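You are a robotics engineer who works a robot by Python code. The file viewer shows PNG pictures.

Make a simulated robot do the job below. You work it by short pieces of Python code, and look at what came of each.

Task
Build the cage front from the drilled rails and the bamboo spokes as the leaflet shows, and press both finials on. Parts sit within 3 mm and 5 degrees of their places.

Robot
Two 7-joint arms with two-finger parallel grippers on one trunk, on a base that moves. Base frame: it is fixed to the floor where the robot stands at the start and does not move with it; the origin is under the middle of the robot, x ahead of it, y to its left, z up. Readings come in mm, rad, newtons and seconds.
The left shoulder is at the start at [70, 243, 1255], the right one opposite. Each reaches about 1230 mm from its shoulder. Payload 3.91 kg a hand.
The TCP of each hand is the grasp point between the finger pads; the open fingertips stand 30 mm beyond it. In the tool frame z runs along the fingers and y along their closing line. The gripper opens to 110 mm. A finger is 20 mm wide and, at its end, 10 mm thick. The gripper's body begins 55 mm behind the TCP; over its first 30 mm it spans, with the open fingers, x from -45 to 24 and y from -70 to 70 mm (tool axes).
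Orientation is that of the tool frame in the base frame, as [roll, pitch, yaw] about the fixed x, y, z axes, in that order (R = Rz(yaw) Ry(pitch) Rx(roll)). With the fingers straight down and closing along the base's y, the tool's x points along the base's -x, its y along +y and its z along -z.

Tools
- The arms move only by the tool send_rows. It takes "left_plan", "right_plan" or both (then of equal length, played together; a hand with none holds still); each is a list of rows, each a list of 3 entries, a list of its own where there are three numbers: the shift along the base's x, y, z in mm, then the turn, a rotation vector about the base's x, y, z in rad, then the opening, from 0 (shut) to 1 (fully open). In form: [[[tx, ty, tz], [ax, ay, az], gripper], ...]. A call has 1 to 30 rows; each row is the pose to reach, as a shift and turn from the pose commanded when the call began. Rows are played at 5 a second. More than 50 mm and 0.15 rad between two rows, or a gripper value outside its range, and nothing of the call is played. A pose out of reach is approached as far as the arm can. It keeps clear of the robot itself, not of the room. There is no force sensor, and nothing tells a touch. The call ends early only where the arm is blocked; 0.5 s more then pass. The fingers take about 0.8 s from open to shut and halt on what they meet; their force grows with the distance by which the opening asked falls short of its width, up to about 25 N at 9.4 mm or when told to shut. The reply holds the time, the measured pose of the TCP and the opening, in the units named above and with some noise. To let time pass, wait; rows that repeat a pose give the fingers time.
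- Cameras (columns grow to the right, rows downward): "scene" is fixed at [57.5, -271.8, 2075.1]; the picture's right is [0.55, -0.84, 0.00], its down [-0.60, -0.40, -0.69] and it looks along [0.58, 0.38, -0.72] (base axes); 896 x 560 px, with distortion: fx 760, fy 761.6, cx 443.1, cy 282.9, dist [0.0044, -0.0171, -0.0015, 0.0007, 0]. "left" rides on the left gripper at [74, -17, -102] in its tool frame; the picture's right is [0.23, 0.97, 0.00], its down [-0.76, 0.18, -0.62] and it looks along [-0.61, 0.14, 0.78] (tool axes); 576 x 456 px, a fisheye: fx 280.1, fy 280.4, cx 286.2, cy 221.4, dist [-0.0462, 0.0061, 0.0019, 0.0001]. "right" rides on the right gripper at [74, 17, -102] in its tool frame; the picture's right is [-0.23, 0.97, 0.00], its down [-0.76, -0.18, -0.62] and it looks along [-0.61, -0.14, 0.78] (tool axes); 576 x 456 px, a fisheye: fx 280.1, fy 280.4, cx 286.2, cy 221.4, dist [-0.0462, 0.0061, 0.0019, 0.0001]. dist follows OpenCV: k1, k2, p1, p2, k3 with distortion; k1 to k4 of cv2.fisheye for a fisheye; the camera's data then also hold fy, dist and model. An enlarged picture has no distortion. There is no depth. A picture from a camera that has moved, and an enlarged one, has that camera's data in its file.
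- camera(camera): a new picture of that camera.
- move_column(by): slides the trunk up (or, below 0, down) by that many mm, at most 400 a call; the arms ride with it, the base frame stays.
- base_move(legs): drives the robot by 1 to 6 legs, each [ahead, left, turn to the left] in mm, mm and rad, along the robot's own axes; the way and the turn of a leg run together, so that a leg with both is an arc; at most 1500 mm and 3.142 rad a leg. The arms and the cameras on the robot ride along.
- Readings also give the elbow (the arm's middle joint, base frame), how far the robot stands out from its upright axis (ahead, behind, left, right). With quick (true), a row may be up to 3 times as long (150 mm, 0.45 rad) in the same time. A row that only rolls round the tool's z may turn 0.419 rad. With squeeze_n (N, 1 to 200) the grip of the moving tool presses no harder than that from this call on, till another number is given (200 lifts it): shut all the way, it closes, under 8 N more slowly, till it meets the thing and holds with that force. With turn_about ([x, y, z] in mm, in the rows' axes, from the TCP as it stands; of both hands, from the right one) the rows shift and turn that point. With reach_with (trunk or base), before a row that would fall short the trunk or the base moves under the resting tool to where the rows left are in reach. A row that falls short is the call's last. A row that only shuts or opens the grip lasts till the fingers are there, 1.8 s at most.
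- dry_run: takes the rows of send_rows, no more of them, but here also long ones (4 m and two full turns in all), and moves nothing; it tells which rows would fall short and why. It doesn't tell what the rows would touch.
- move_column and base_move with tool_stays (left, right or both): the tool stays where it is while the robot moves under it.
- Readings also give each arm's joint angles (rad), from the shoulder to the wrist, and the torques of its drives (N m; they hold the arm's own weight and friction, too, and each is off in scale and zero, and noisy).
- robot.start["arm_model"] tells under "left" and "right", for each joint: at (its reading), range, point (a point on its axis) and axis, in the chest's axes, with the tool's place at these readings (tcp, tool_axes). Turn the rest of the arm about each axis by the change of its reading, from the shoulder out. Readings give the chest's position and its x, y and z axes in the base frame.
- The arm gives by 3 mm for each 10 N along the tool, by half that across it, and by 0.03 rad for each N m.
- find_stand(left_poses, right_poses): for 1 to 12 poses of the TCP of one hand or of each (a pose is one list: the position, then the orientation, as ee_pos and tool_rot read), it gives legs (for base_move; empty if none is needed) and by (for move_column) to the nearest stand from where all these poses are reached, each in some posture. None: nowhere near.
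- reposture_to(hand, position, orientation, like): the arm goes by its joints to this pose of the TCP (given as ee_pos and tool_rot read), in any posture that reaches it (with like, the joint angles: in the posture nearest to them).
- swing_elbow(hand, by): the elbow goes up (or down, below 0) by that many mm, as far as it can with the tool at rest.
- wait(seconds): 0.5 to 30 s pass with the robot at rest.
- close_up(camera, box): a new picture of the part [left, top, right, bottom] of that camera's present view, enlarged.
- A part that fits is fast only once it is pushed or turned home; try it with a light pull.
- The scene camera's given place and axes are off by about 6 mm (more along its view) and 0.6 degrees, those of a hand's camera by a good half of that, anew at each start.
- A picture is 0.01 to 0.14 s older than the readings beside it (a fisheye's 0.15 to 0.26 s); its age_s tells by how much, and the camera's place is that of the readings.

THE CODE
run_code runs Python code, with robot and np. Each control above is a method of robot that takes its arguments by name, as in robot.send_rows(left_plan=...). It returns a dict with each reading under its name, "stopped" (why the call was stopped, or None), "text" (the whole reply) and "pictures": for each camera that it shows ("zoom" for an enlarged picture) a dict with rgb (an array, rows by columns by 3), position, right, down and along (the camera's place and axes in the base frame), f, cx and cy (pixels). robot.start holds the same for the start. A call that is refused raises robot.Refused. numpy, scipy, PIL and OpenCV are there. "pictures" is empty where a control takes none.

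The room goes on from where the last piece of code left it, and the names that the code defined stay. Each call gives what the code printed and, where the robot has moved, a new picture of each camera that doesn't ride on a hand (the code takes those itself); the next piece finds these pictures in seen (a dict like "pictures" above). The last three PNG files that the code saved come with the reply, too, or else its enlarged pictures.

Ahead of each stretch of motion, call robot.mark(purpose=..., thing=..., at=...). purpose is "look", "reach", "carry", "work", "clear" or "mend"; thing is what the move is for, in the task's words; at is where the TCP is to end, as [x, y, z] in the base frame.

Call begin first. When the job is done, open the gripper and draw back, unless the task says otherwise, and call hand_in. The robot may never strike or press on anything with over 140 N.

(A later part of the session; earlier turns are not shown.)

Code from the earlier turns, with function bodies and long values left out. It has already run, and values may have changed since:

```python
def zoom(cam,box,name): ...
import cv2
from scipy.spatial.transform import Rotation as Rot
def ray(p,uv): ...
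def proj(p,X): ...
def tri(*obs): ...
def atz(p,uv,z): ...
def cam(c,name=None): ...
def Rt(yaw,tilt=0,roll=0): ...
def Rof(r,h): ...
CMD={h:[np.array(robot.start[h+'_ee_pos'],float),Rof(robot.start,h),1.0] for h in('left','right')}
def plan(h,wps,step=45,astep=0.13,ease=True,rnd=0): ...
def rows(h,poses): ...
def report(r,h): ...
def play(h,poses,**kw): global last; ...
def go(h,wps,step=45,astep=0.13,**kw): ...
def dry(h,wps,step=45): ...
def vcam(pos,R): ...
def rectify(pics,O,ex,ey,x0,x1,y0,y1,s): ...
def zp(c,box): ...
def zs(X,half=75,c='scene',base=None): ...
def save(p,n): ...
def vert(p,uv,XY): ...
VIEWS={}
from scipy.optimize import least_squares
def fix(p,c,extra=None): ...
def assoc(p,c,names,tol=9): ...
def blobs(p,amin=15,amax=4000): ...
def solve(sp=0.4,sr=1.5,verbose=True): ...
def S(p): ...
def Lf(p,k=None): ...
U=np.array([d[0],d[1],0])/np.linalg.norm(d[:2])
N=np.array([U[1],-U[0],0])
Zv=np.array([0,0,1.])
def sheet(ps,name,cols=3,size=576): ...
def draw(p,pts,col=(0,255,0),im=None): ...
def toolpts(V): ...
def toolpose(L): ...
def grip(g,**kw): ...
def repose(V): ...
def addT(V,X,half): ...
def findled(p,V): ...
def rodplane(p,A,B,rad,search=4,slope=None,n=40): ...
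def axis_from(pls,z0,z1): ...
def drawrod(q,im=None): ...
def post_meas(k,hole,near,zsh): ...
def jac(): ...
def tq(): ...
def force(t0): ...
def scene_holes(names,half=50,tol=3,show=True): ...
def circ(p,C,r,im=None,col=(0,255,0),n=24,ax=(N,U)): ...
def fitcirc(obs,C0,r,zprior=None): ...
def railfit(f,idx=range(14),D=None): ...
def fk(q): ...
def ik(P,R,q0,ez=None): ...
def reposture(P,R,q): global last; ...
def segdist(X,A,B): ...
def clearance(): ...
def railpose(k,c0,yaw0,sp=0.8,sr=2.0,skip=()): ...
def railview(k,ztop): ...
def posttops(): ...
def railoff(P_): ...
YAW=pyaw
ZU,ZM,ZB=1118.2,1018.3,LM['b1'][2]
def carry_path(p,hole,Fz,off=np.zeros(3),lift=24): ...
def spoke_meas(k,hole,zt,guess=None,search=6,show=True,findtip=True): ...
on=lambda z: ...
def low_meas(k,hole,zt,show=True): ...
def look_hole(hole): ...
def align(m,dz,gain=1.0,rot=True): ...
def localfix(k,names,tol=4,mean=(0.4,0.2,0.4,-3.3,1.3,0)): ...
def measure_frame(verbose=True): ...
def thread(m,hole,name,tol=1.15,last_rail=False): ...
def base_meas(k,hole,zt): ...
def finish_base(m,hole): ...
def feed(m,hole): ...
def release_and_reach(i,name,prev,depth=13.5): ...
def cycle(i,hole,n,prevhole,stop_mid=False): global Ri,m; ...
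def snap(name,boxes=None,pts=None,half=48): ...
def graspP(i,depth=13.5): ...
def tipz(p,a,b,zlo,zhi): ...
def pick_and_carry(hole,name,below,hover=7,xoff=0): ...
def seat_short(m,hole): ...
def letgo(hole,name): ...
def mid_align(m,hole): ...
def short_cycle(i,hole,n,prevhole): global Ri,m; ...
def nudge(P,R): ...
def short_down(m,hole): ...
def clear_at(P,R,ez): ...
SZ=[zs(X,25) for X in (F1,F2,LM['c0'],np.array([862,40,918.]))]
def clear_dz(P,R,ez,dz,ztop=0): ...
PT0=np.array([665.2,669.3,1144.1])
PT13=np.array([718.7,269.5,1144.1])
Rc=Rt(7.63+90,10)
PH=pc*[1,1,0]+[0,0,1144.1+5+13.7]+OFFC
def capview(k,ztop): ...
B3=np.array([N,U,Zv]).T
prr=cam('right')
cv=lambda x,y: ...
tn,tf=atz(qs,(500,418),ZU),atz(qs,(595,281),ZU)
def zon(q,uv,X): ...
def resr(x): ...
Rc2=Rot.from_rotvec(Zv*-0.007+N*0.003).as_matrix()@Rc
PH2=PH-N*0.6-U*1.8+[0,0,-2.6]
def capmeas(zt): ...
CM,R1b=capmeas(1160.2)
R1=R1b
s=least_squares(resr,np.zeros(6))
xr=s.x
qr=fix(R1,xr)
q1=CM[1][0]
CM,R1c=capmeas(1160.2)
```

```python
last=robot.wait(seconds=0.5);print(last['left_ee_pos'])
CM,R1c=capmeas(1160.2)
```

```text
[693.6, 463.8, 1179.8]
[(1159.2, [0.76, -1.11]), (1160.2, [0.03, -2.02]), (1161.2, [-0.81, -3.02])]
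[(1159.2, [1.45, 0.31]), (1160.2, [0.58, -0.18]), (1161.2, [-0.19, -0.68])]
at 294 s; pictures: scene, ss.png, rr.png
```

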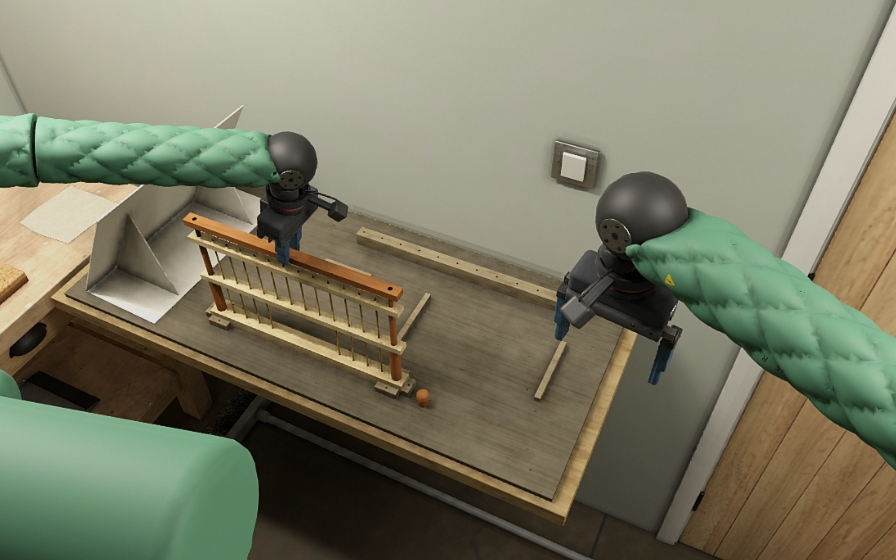

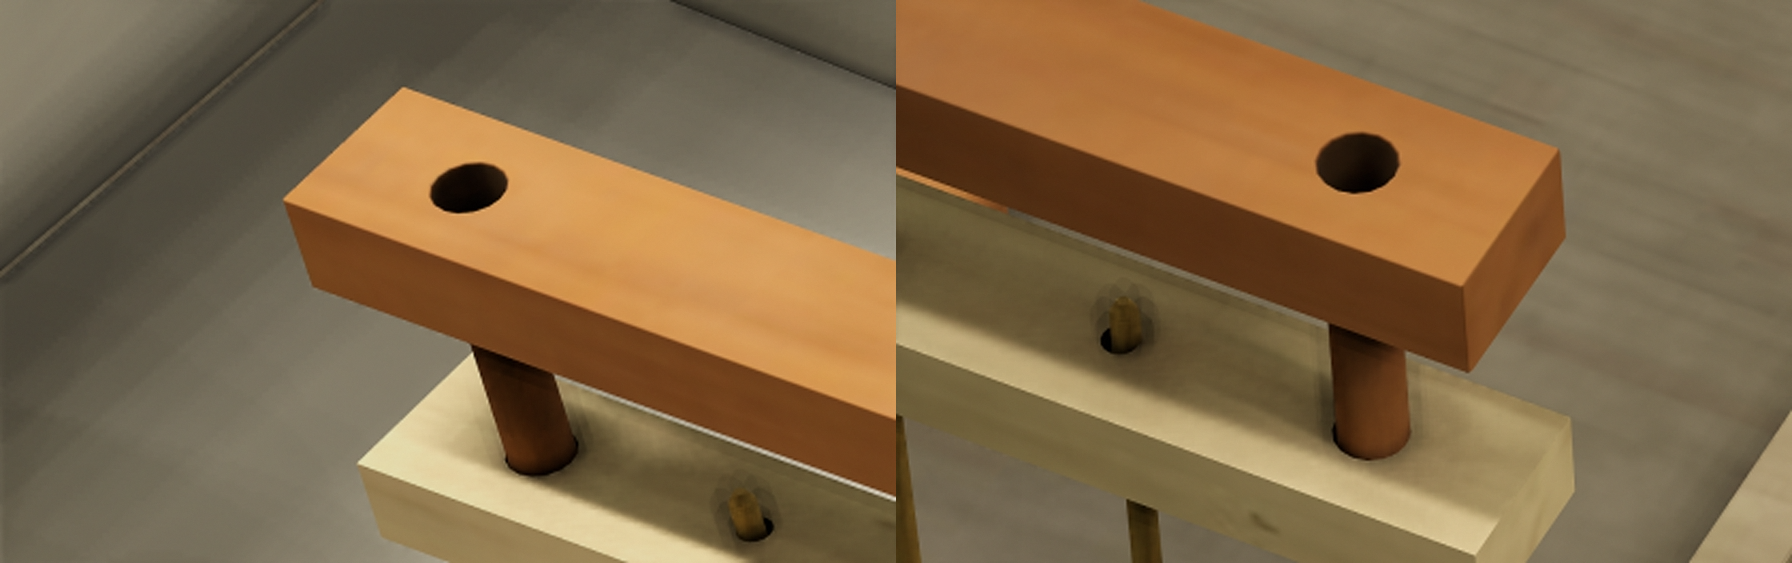

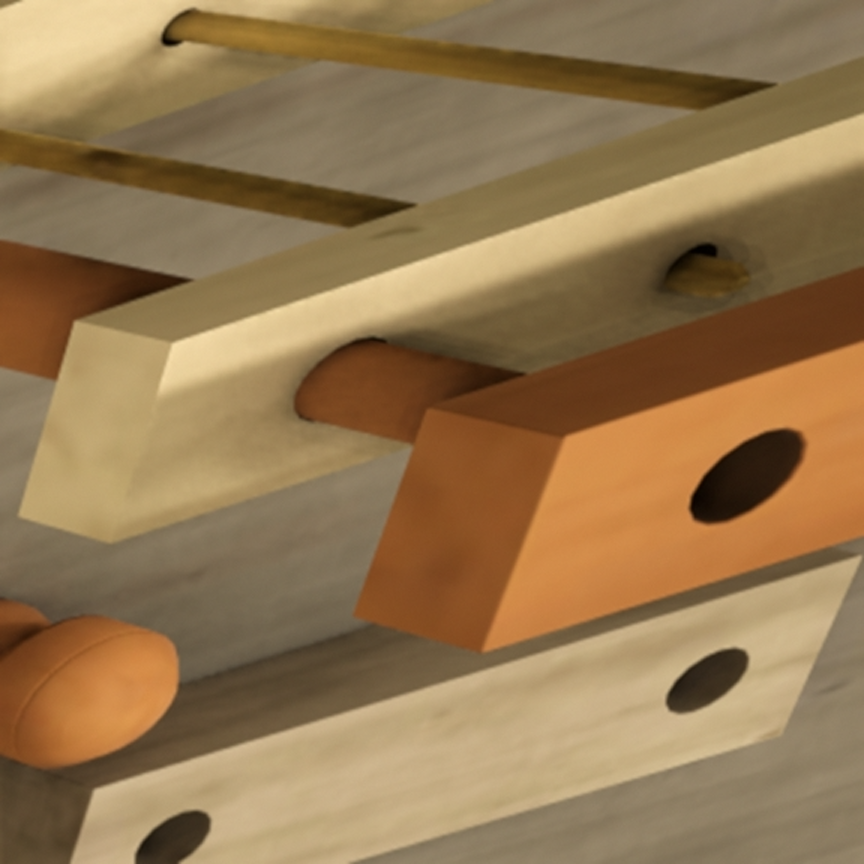

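```python
pts=[(tn,cv(172,342)),(tf,cv(110,542)),(np.r_[tn[:2],ZU-12],cv(76,320)),(np.r_[tf[:2],ZU-12],cv(19,516))]
R1=R1c
s=least_squares(resr,np.zeros(6));xr=s.x;print(xr.round(1),np.abs(s.fun[:-6]).max()*0.1)
qr=fix(R1,xr);q1=CM[1][0]
for nm,a,b in(('top near',(567.5,287),(563,437)),('top far',(663.5,149),(483,653)),('bot near',(573,373),(429,409)),('bot far',(670,236),(355,616)),('hole',CM[1][1],(747,476))):
    X,e=tri((q1,a),(qr,cv(*b)));print(nm,X,e,((X-PT13)@B3).round(2))
```

```text
[-0.1 -0.2 -0.7  5.7 -7.3 -3.2] 0.10189631238375796
top near [ 710.6  249.4 1160.9] [0.1, 0.1] [-10.73 -18.83  16.8 ]
top far [ 732.   252.2 1161.2] [0.1, 0.1] [ 10.85 -18.93  17.1 ]
bot near [ 710.9  249.6 1147.3] [0.2, 0.2] [-10.4  -18.67   3.2 ]
bot far [ 731.8  251.9 1147.9] [0.1, 0.1] [ 10.62 -19.2    3.8 ]
hole [ 719.   269.1 1160.7] [0.0, 0.0] [ 0.24 -0.44 16.6 ]
at 294 s; pictures: none, as the robot has not moved
```

```python
t0=tq()
Rc3=Rot.from_rotvec(N*0.0035).as_matrix()@Rc2
PH3=PH2+U*1.1-N*0.2
go('left',[(PH3+[0,0,-1.0],Rc3,None,1.0),(PH3+[0,0,-6],Rc3,None,2.5),(PH3+[0,0,-20],Rc3,None,5)])
force(t0)
ts=[zs(PT0+[0,0,-10],26),zs(PT13+[0,0,-10],26)];sheet(ts,'ss',2)
```

```text
left t 295.7 pos [693.2, 464.0, 1159.5] err [ 0.189 -0.489  0.056] rot err mrad [ 6. -2.  4.] w 21.5 stopped None
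  dtorque [-0.35  0.81  0.15  0.35 -0.04  0.1  -0.02] hand pushes with ~ [ 0.3 -0.3 -0.2]
at 296 s; pictures: scene, ss.png
```

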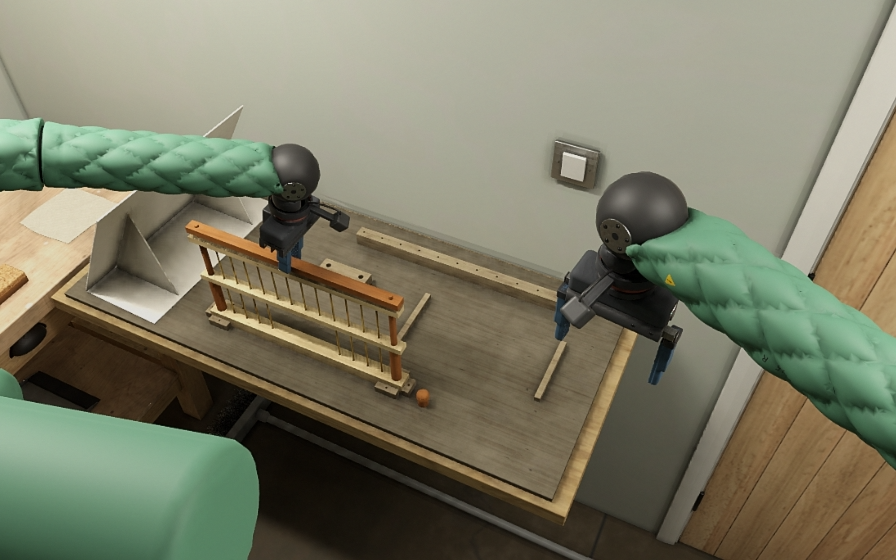

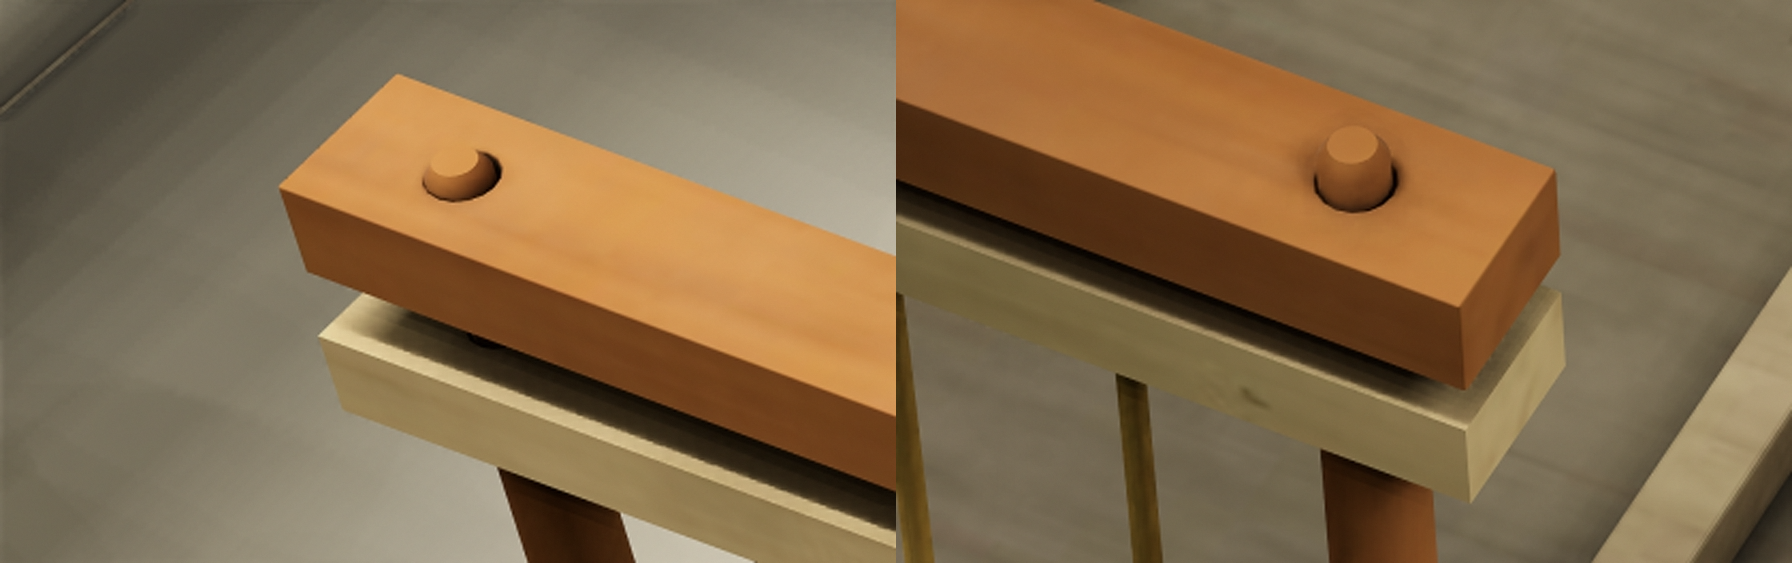

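```python
Rc4=Rot.from_rotvec(N*-0.007).as_matrix()@Rc3
PH4=PH3+[0,0,-20]
robot.mark(purpose='work',thing='cap rail',at=(PH4+[0,0,-8.2]).tolist())
t0=tq()
go('left',[(PH4+[0,0,-2],Rc4,None,2),(PH4+[0,0,-10.7],Rc4,None,2.5)])
force(t0)
ts=[zs(PT0+[0,0,-14],26),zs(PT13+[0,0,-14],26)];sheet(ts,'ss',2)
```

```text
left t 297.3 pos [693.6, 462.7, 1151.9] err [ 0.589 -1.789  3.156] rot err mrad [ 4. -4.  3.] w 21.5 stopped None
  dtorque [-4.66  0.25 -3.61 -0.11  0.08  0.32  0.03] hand pushes with ~ [ 1.  0. -8.]
at 297 s; pictures: scene, ss.png
```

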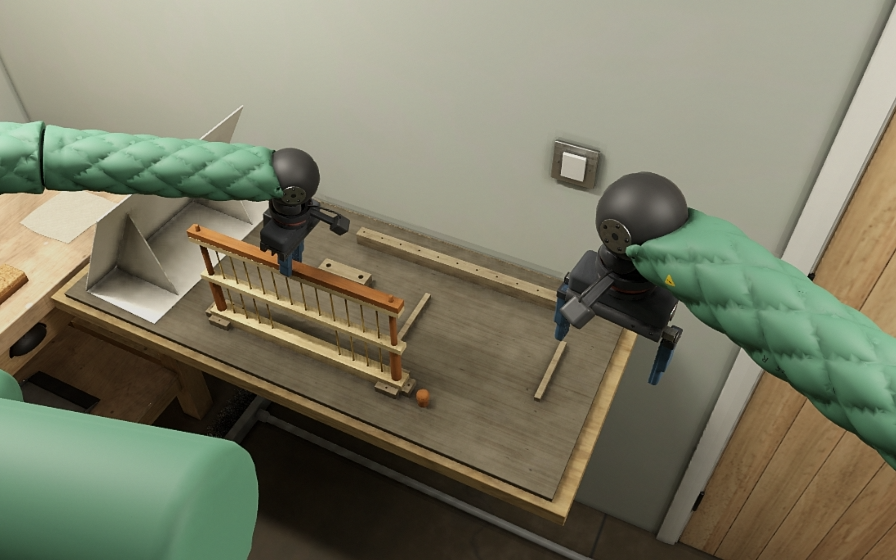

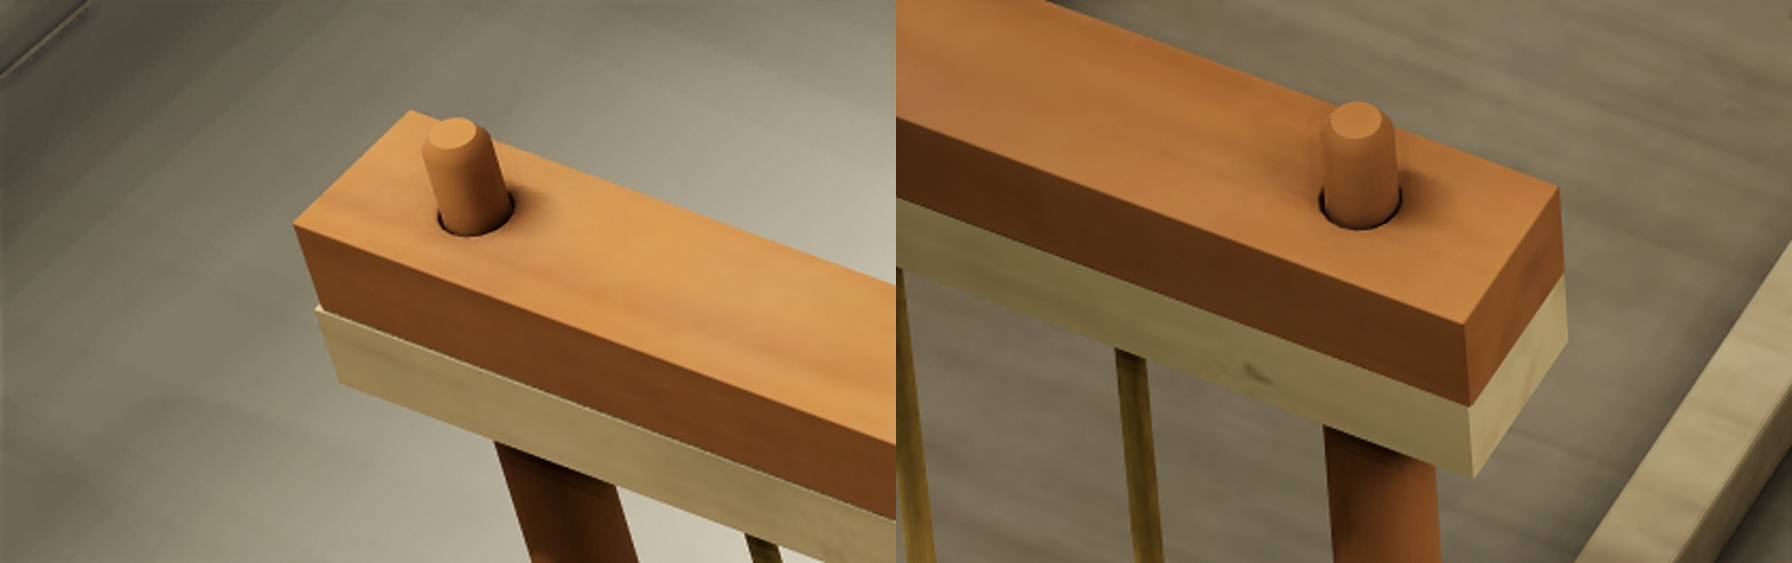

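```python
F1=np.array([855,457,915.]);F2=np.array([709,203,915.])
V=snap('f1b',pts=[F1,F2,np.array([885,490,918.])],half=20)
Va=VIEWS['f1a']
sheet([V['T'][0],V['T'][1],V['L']],'f1b',3)
qa=Lf(Va['T'][0])
print('rack top corners',atz(qa,(348,374),918),atz(qa,(374,487),918),'hole',atz(qa,(426,416),918),'foot',atz(qa,(297,252),897))
q0=S(SZ[0]);print('scene rack corners',atz(q0,(492,131),918),'hole',atz(q0,(444,13),918))
```

```text
rack top corners [878.1 468.8 918. ] [910.3 473.  918. ] hole [891.9 486.9 918. ] foot [856.5 458.7 897. ]
scene rack corners [876.2 467.  918. ] hole [890.2 485.8 918. ]
at 297 s; pictures: f1b.png
```

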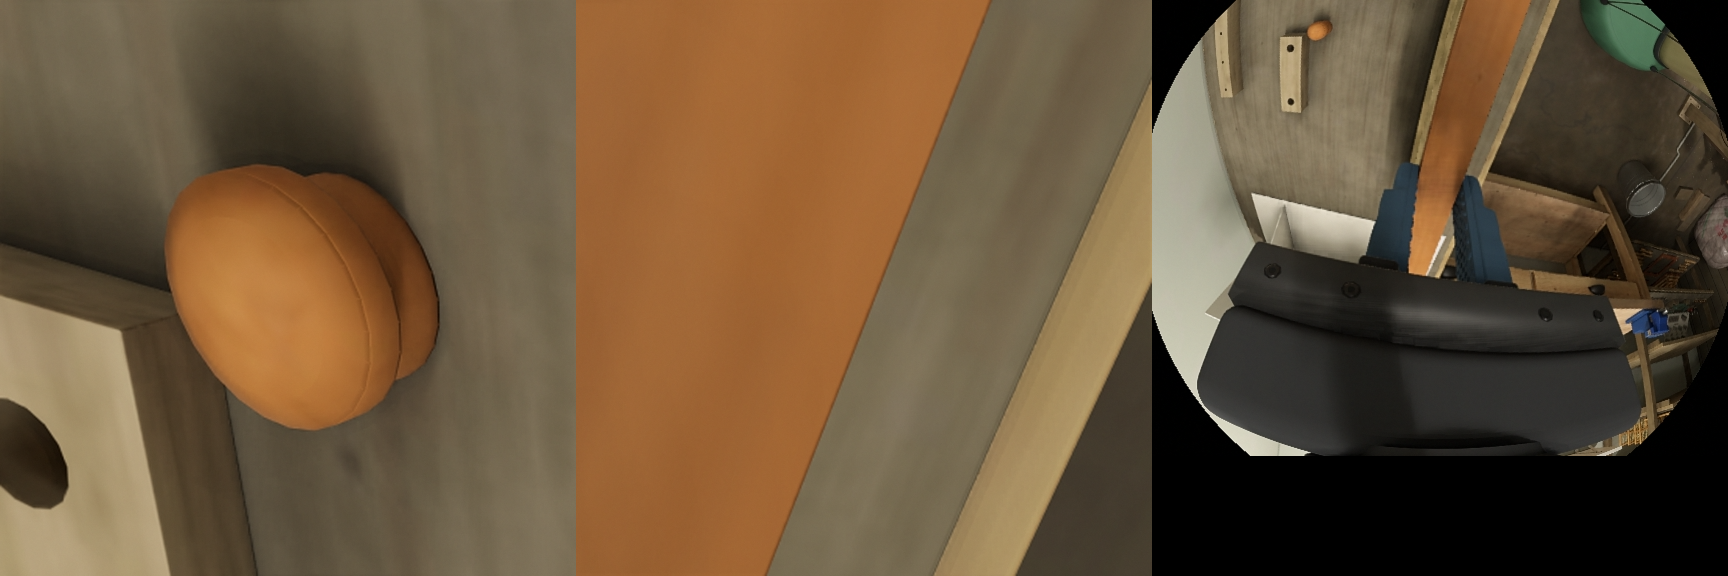

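```python
def omask(p):
    a=p['rgb'].astype(np.float32)+1;r=(a[...,0]-a[...,2])/a.sum(2);g=(a[...,0]-a[...,1])/a.sum(2)
    m=((g>0.115)&(r>0.2)).astype(np.uint8);m=cv2.morphologyEx(m,cv2.MORPH_CLOSE,np.ones((3,3),np.uint8));return m
def ocont(p,uv,n=70):
    m=omask(p);_,lab=cv2.connectedComponents(m);mm=(lab==lab[int(uv[1]),int(uv[0])]).astype(np.uint8)
    c=max(cv2.findContours(mm,cv2.RETR_EXTERNAL,cv2.CHAIN_APPROX_NONE)[0],key=len)[:,0].astype(float)
    cc=c.mean(0);c=c+0.5*(c-cc)/np.linalg.norm(c-cc,axis=1)[:,None]
    return c[np.linspace(0,len(c)-1,n).astype(int)]
ZT=896.7
zf=zs(F2,16);qf=S(zf)
views=[(qf,F2,0),(Lf(Va['T'][1]),F2,1),(Lf(Va['T'][0]),F1,2),(Lf(V['T'][0]),F1,3)]
RS=[]
for q,X,k in views:
    c=ocont(q,proj(q,X+[0,0,8]));RS.append([ray(q,uv) for uv in c])
def prof(x):
    r0,h0,hn,rn,hl,rl,hs,rb,H,pw=x
    zz=[0,h0,hn,hl,hs];rr=[r0,r0,rn,rl,rb]
    t=np.linspace(0,np.pi/2,14)[1:];zz+=list(hs+(H-hs)*np.sin(t)**pw);rr+=list(rb*np.abs(np.cos(t))**pw)
    zz=np.array(zz);rr=np.array(rr);s=np.linspace(0,len(zz)-1,200);return np.interp(s,np.arange(len(zz)),zz),np.interp(s,np.arange(len(zz)),rr)
def sil(rs,C,pr):
    zz,rr=pr;o=np.array([r[0] for r in rs]);d=np.array([r[1] for r in rs])
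    t=(C[2]+zz[None,:]-o[:,2:3])/d[:,2:3];P=o[:,None,:2]+t[...,None]*d[:,None,:2]
    return (np.linalg.norm(P-C[:2],axis=2)-rr).min(1)
x0=np.array([9,2,11,6,17,10,25,10.6,34,1.])
def resf(x):
    pr=prof(x[:10]);return np.concatenate([sil(RS[k],np.r_[x[10+2*k:12+2*k],ZT],pr)/0.15 for k in range(4)]+[(x[:10]-x0)/np.array([3,2,3,2,4,3,4,3,5,.3])])
s=least_squares(resf,np.r_[x0,F2[:2],F2[:2],F1[:2],F1[:2]],loss='soft_l1');FP=s.x[:10];print(s.x.round(2),np.std(s.fun[:-10])*0.15)
C2=np.r_[s.x[10:12],ZT];im=qf['rgb']
for zz,rr in((0,FP[0]),(FP[4],FP[5]),(FP[6],FP[7])): im=circ(qf,C2+[0,0,zz],rr,im)
save(im,'fin')
```

```text
[ 10.15   4.06  11.02   6.11  17.65  11.95  26.86  11.97  32.79   1.07 709.34 203.32 712.45 207.76 856.7  458.25 856.71 455.17] 0.0986115419330942
at 297 s; pictures: fin.png
```

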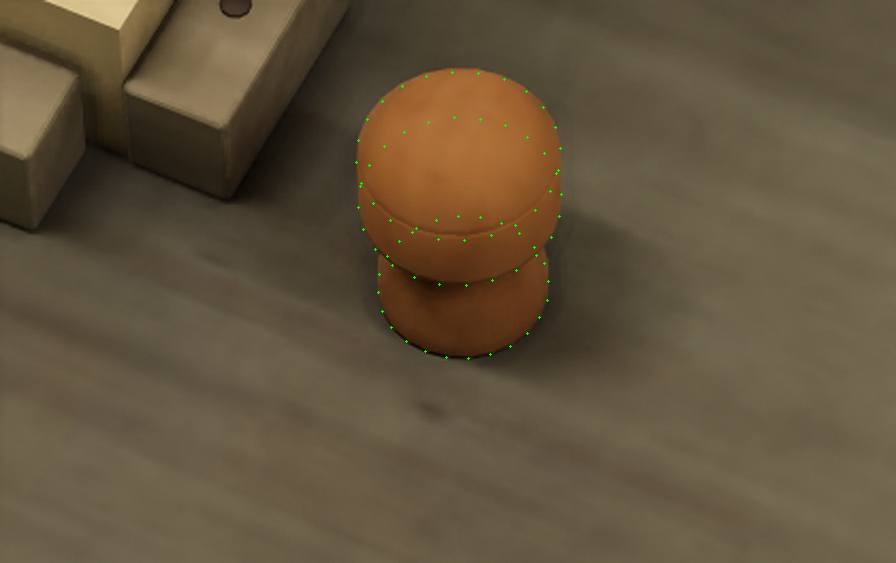

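```python
F1=np.array([856.2,456.6,ZT]);F2=np.array([709.3,203.3,ZT]);Rf=Rt(YAW)
P=CMD['left'][0].copy()
robot.mark(purpose='clear',thing='cap rail',at=(P+[0,0,45]).tolist())
play('left',[(P+[0,0,2.5],Rc4,0.0)]+[(P+[0,0,2.5],Rc4,0.4)]) if False else None
grip(0.4)
PF1=F1+[0,0,42]
ps=plan('left',[(P+[0,0,45],Rc4,0.4,22)])
play('left',ps)
robot.mark(purpose='reach',thing='finial',at=PF1.tolist())
go('left',[(np.array([835,458,1165.]),Rt(YAW+25,2),0.42),(PF1+[0,0,130],Rf,0.42),(PF1+[0,0,38],Rf,0.42,35)]);clearance()
V=snap('f1c',pts=[F1+[0,0,18]],half=40)
sheet([V['L'],V['T'][0]],'f1c',2)
ts=[zs(PT0+[0,0,-14],26),zs(PT13+[0,0,-14],26)];sheet(ts,'ss',2)
```

```text
left t 298.1 pos [692.2, 464.7, 1148.9] err [-0.811  0.211  0.156] rot err mrad [ 1. -2.  3.] w 44.7 stopped None
left t 299.1 pos [692.8, 462.7, 1193.4] err [-0.211 -1.789 -0.344] rot err mrad [ 1. -2.  3.] w 44.7 stopped None
left t 302.7 pos [856.6, 455.6, 976.4] err [ 0.4 -1.  -0.3] rot err mrad [-3.  1.  0.] w 45.7 stopped None
  elbow [436.9, 639.2, 1404.1] forearm axis to frame top 104
at 303 s; pictures: scene, f1c.png, ss.png
```

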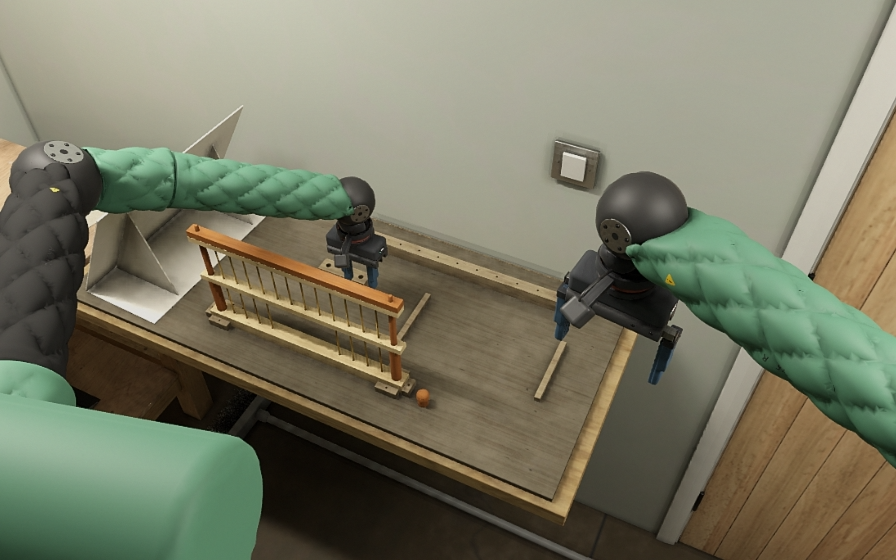

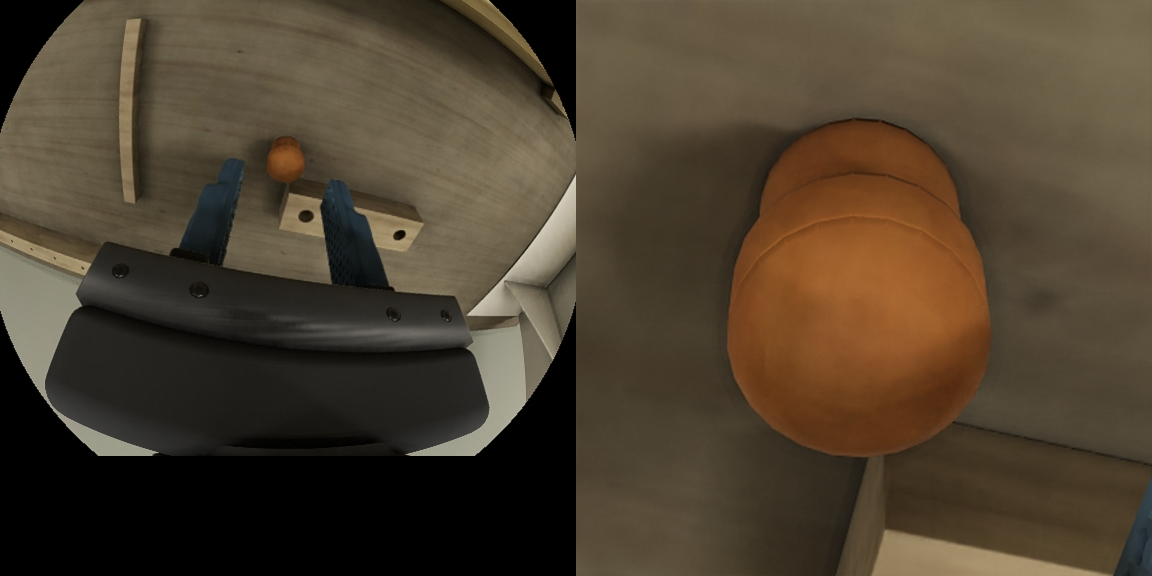

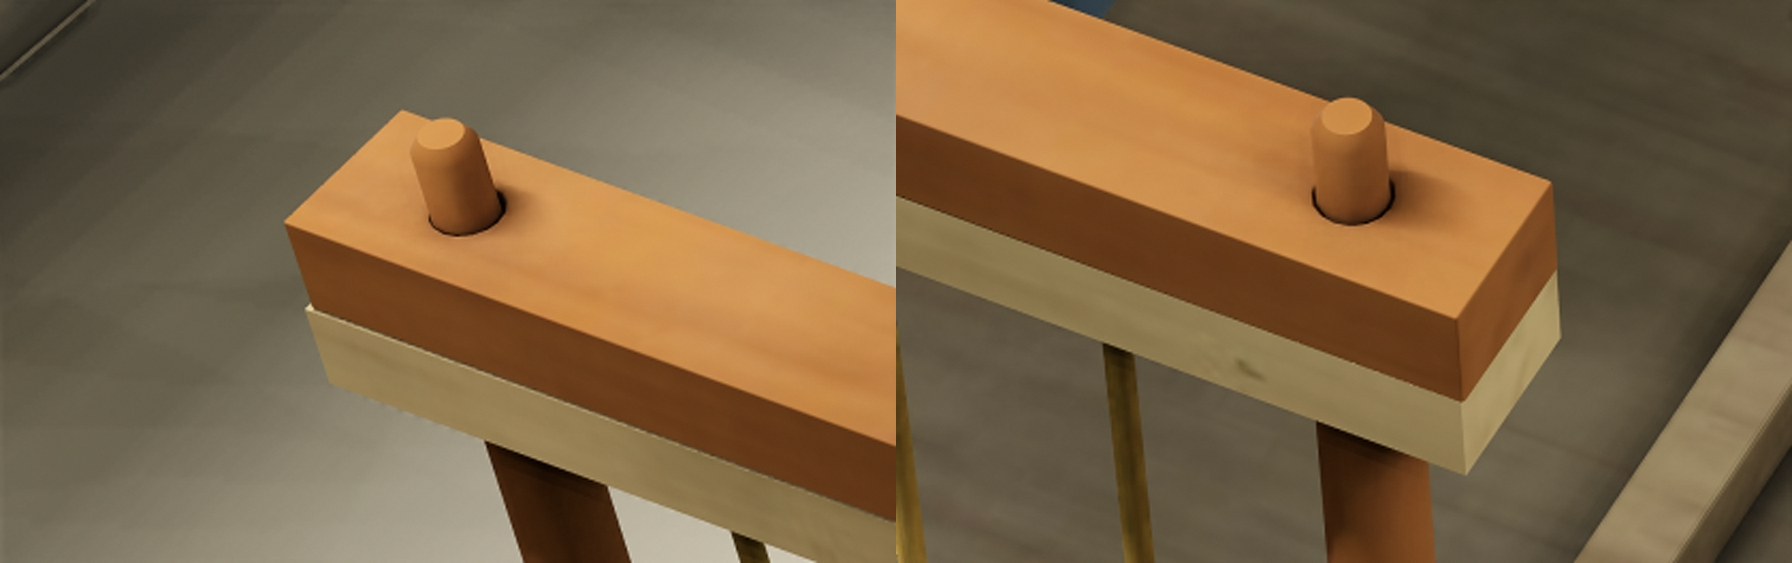

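```python
PR=prof(FP)
def finfit(q,C,n=80,sel=None):
    c=ocont(q,proj(q,C+[0,0,24]),n)
    if sel is not None: c=c[[sel(uv) for uv in c]]
    rs=[ray(q,uv) for uv in c]
    s=least_squares(lambda x:sil(rs,np.r_[x,C[2]],PR)/0.15,C[:2],loss='cauchy');return np.r_[s.x,C[2]],np.median(np.abs(s.fun))*0.15
X,e=finfit(Lf(V['T'][0]),F1);print(X.round(2),e,'rel. hand',(X-V['pos']).round(2))
assert np.linalg.norm(X-F1)<4
F1=X;PF1=F1+[0,0,42]
go('left',[(PF1+[0,0,22],Rf,0.40,16),(PF1,Rf,0.36,11)]);clearance()
grip(0.0);print(last['left_width'])
V=snap('f1d',pts=[F1+[0,0,18]],half=48)
sheet([V['L'],V['T'][0]],'f1d',2)
```

```text
[856.31 456.09 896.7 ] 0.1375074362878923 rel. hand [ -0.29   0.49 -79.7 ]
left t 304.4 pos [856.1, 457.9, 938.8] err [-0.214  1.812  0.1  ] rot err mrad [-5.  0.  0.] w 39.1 stopped None
  elbow [445.0, 632.6, 1386.8] forearm axis to frame top 78
left t 305.0 pos [855.7, 457.5, 938.5] err [-0.614  1.412 -0.2  ] rot err mrad [-5.  0.  0.] w 22.6 stopped None
22.6
at 305 s; pictures: scene, f1d.png
```

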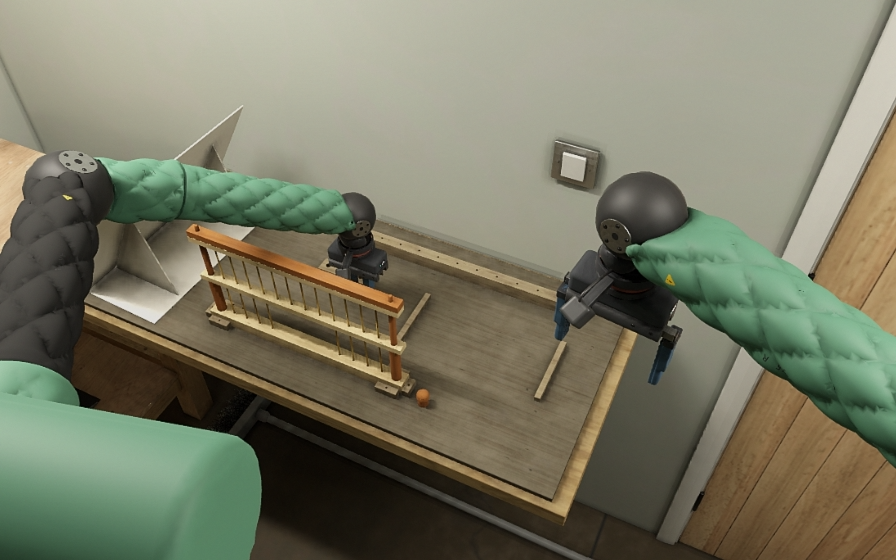

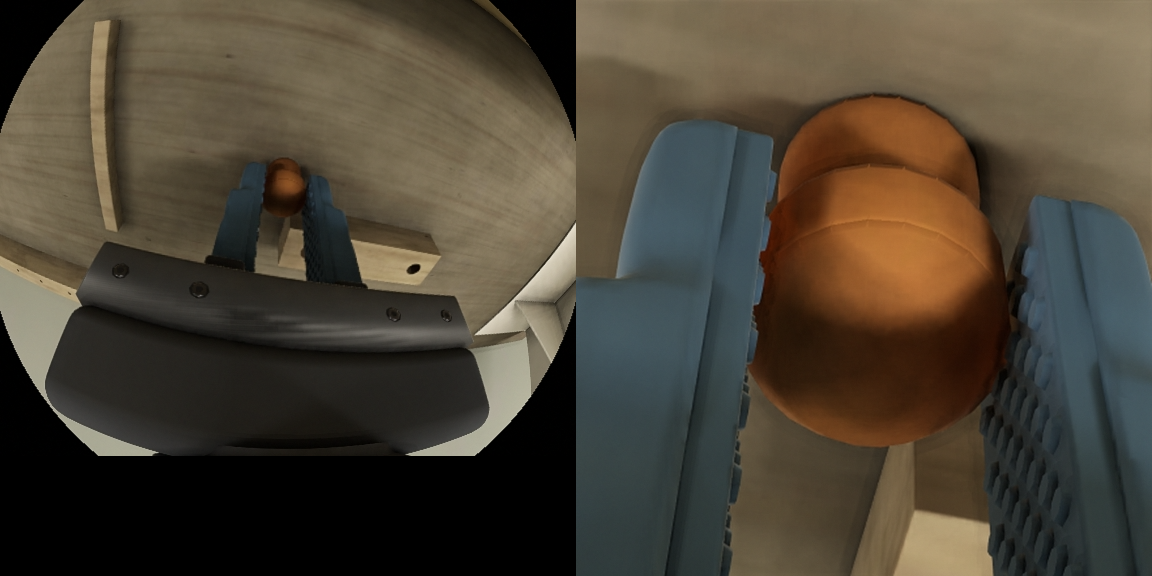

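```python
PT0=atz(S(ts[0]),(441.5,133),1144.1);PT13=atz(S(ts[1]),(451,116.5),1144.1);pc=(PT0+PT13)/2;print(PT0,PT13)
PH=PT0+[0,0,42+3]
robot.mark(purpose='carry',thing='finial',at=(PT0+[0,0,30]).tolist())
go('left',[(PF1+[0,0,35],Rf,None,25),(PF1+[-15,15,200],Rf,None),(PF1+[-70,75,275],Rf,None),(PH+[15,-15,26],Rf,None),(PH+[0,0,10],Rf,None,20),(PH,Rf,None,6)])
last=robot.wait(seconds=0.5)
V=snap('f1e',pts=[PT0+[0,0,12]],half=52)
zsn=zs(PT0+[0,0,8],20)
sheet([zsn,V['T'][0]],'f1e',2);print(last['left_ee_pos'])
```

```text
[ 665.4  668.9 1144.1] [ 718.7  269.7 1144.1]
left t 308.6 pos [665.0, 669.7, 1189.3] err [-0.4  0.8  0.2] rot err mrad [-0. -0.  0.] w 22.6 stopped None
[665.5, 669.5, 1189.2]
at 309 s; pictures: scene, f1e.png
```

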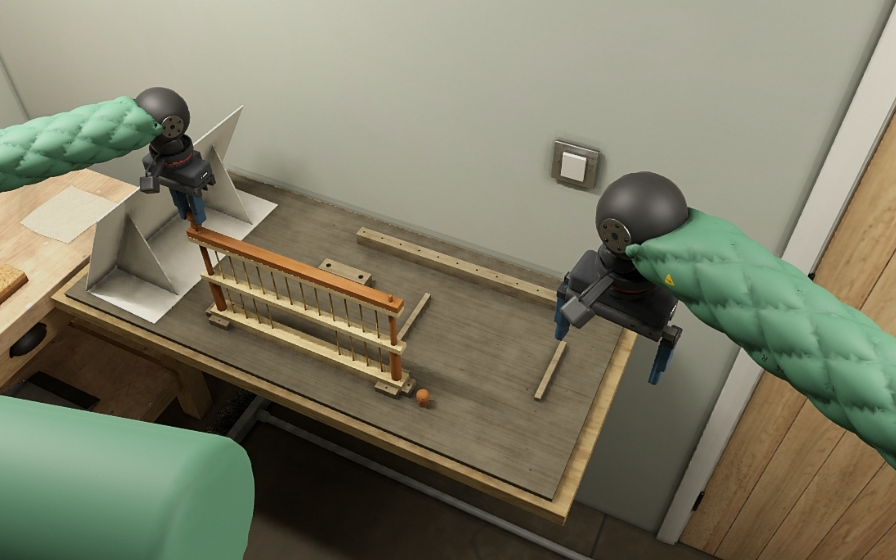

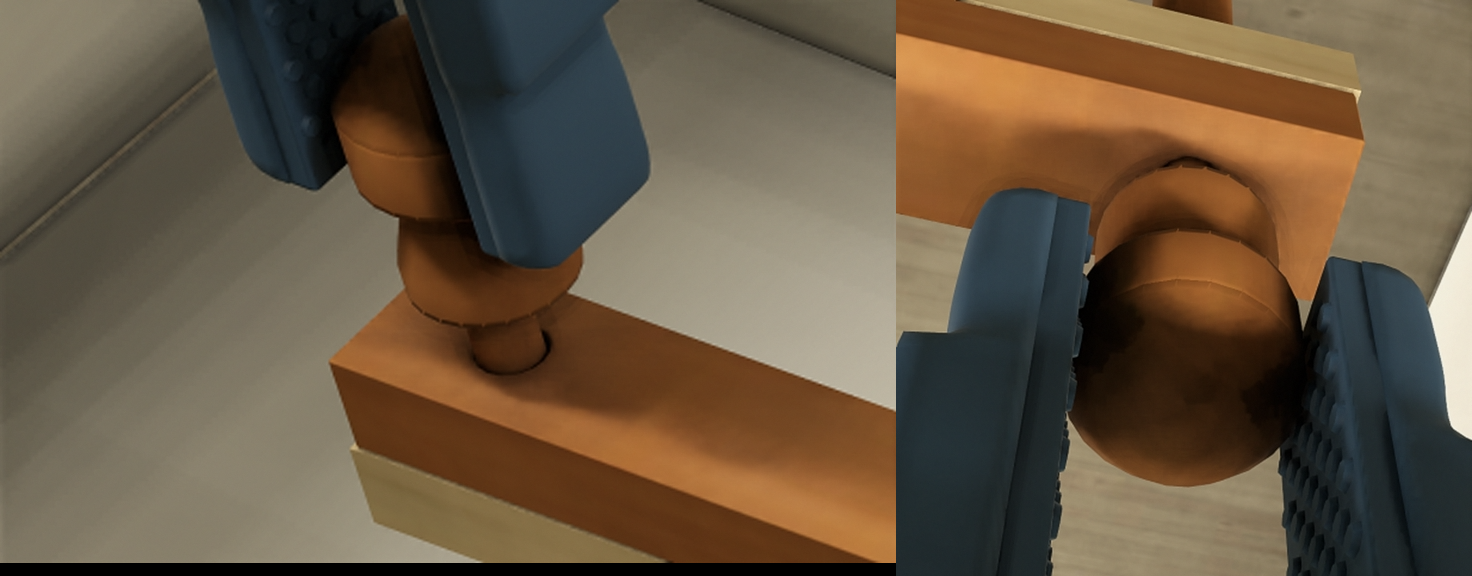

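```python
ZC=ZU+13.8
qs=S(zsn);ql=Lf(V['T'][0])
cs=atz(qs,(330,363),ZC);cl=atz(ql,(467,140),ZC);print('corner scene',cs,'hand',cl,((cs-cl)@B3).round(2), 'corner-post',((cs-PT0)@B3).round(2))
ql2=dict(ql);ql2['position']=ql['position']+(cs-cl)
sp=[(401,278),(409,296),(422,311),(440,321),(458,325),(478,326),(500,324),(520,319),(540,310),(556,300),(570,287),(580,272)]
lp=[(202,228),(216,198),(241,177),(269,167),(299,166),(329,174),(354,190),(372,213),(381,238)]
for nm,ob,zp_ in(('scene',[(qs,sp)],(1147.3,0.01)),('hand',[(ql2,lp)],(1147.3,0.01)),('both',[(qs,sp),(ql2,lp)],(1147.3,1.5))):
    C,e=fitcirc(ob,PT0+[0,0,3],10.1,zp_);print(nm,C,e,((C-PT0)@B3).round(2))
im=circ(qs,C,10.1);im=circ(qs,PT0*[1,1,0]+[0,0,ZC],4,im,(255,0,255));im=circ(qs,C+[0,0,18],12,im);im=circ(qs,C+[0,0,28],12,im)
im2=circ(ql2,C,10.1);im2=circ(ql2,C+[0,0,18],12,im2);im2=circ(ql2,C+[0,0,28],12,im2);im2=circ(ql2,PT0*[1,1,0]+[0,0,ZC],4,im2,(255,0,255))
sheet([im,im2],'f1e',2)
```

```text
corner scene [ 652.4  684.8 1132. ] hand [ 651.9  685.6 1132. ] [ 0.39 -0.86  0.  ] corner-post [-10.75  17.5  -12.1 ]
scene [ 664.61  665.42 1147.3 ] 0.43 [-1.25 -3.34  3.2 ]
hand [ 665.41  668.01 1147.3 ] 0.24 [-0.11 -0.88  3.2 ]
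both [ 666.66  668.51 1144.22] 0.5 [ 1.2  -0.56  0.12]
at 309 s; pictures: f1e.png
```

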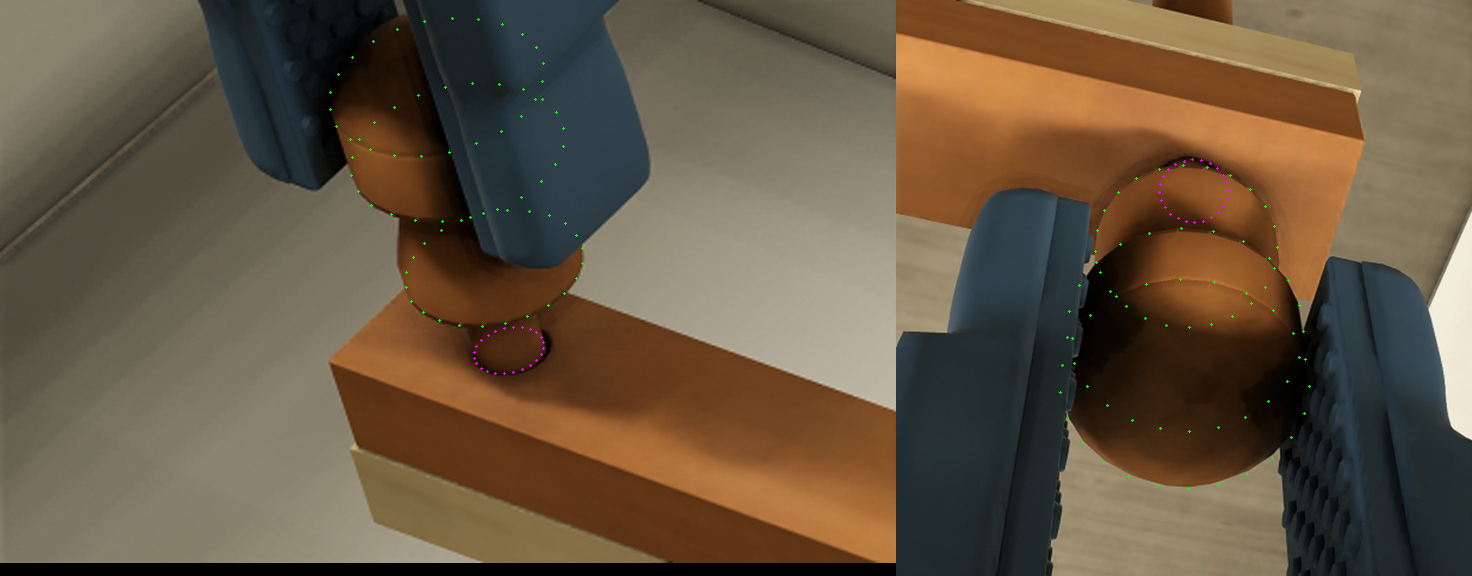

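```python
def tl(V,X): return (V['R'].T@(X-V['pos']))
Vd=VIEWS['f1d'];qd=Lf(Vd['T'][0])
ldp=[(207,165),(225,130),(255,106),(297,96),(340,101),(375,124),(398,158),(404,190)]
Cd,e=fitcirc([(qd,ldp)],F1,10.1,(ZT,0.01));print('on table',Cd,e,tl(Vd,Cd).round(2))
for z in (1147.3,1146,1144.3):
    C,e=fitcirc([(ql,lp)],PT0,10.1,(z,0.01));print(z,C,e,tl(V,C).round(2))
sheet([cv2.resize(v['L']['rgb'][140:240,235:335],None,fx=7,fy=7,interpolation=cv2.INTER_CUBIC) for v in (Vd,V)],'cmp',2)
print(tq(),last['left_ee_pos'])
```

```text
on table [855.07 456.79 896.7 ] 0.21 [ 0.67 -0.4  41.8 ]
1147.3 [ 664.91  668.81 1147.3 ] 0.24 [ 0.66 -0.59 41.9 ]
1146 [ 665.46  669.02 1146.  ] 0.17 [ 0.09 -0.45 43.2 ]
1144.3 [ 666.18  669.29 1144.3 ] 0.11 [-0.66 -0.28 44.9 ]
[ 25.68 -19.49  16.13  -2.49   0.5    0.59   0.22] [665.5, 669.5, 1189.2]
at 309 s; pictures: cmp.png
```

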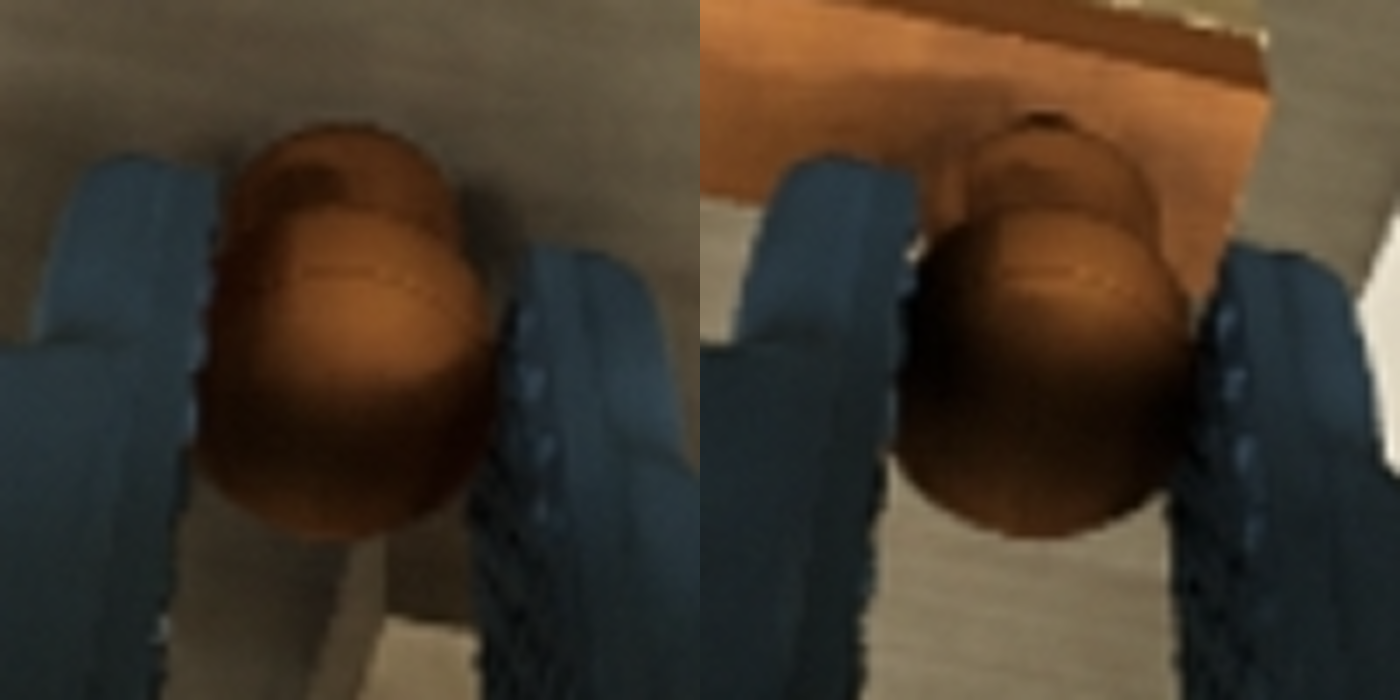

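```python
t0=tq()
PA=PH-N*1.1+U*0.6
robot.mark(purpose='work',thing='finial',at=(PA+[0,0,-12.4]).tolist())
go('left',[(PA+[0,0,-0.6],Rf,None,1.4),(PA+[0,0,-4],Rf,None,1.7),(PA+[0,0,-13],Rf,None,3)])
force(t0)
def finlook(PT,k):
    z=zs(PT+[0,0,0],20);v=snap(k,pts=[PT+[0,0,2]],half=52)
    q=S(z);sheet([circ(q,PT*[1,1,0]+[0,0,ZC],10.1),v['T'][0]],'fl',2);return q,v
q,V=finlook(PT0,'f1f')
```

```text
left t 310.7 pos [664.7, 668.9, 1180.1] err [ 0.471 -0.447  4.   ] rot err mrad [-2.  2.  0.] w 22.6 stopped None
  dtorque [-2.98  0.97 -2.19 -0.97 -0.12  0.14 -0.1 ] hand pushes with ~ [ 1.   0.9 -4.7]
at 311 s; pictures: scene, fl.png
```

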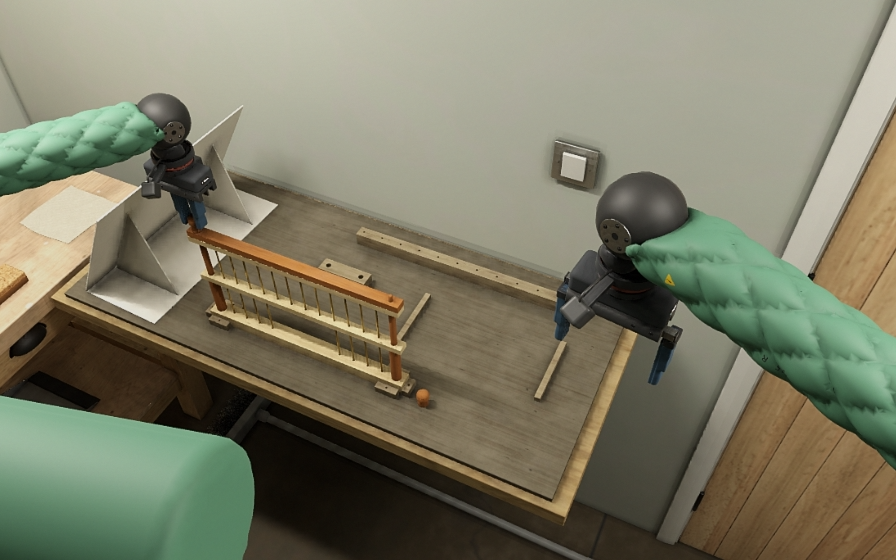

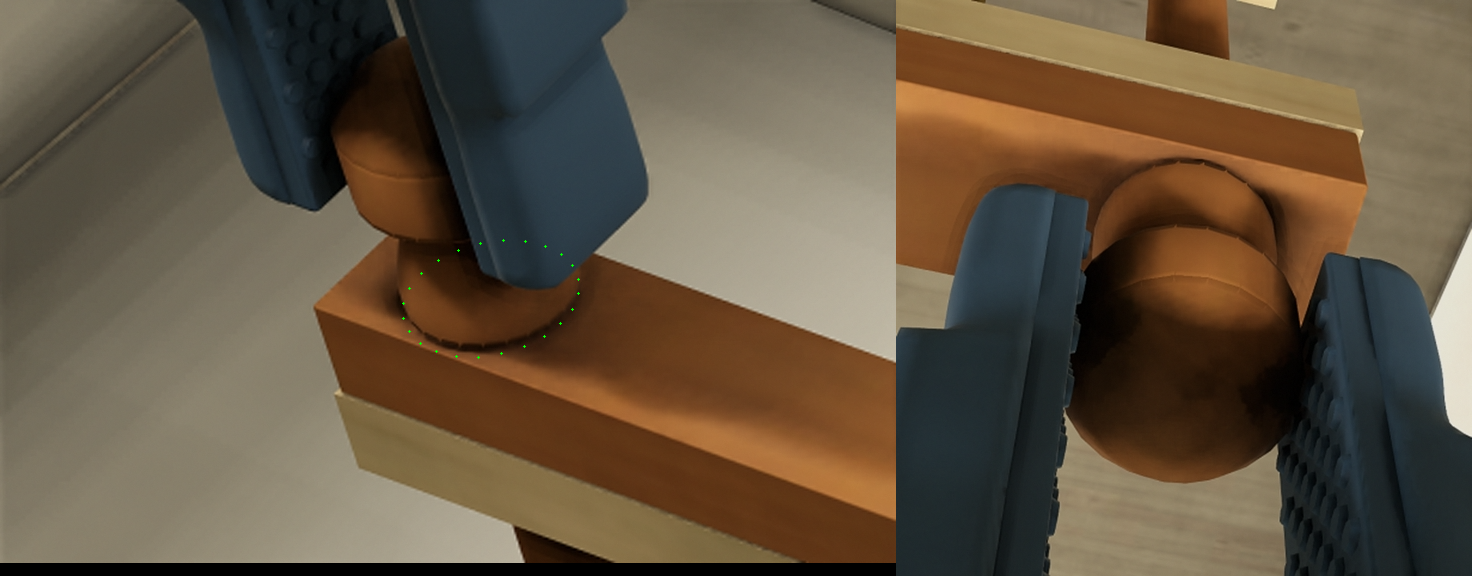

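```python
go('left',[(PA+[0,0,-20],Rf,None,2.4)])
force(t0)
q,V=finlook(PT0,'f1g')
```

```text
left t 311.8 pos [666.1, 668.1, 1176.3] err [ 1.871 -1.247  7.2  ] rot err mrad [-1. -5. -2.] w 22.7 stopped None
  dtorque [-11.18   2.18  -9.22  -0.27   0.19   0.17  -0.09] hand pushes with ~ [  1.   -0.5 -18.1]
at 312 s; pictures: scene, fl.png
```

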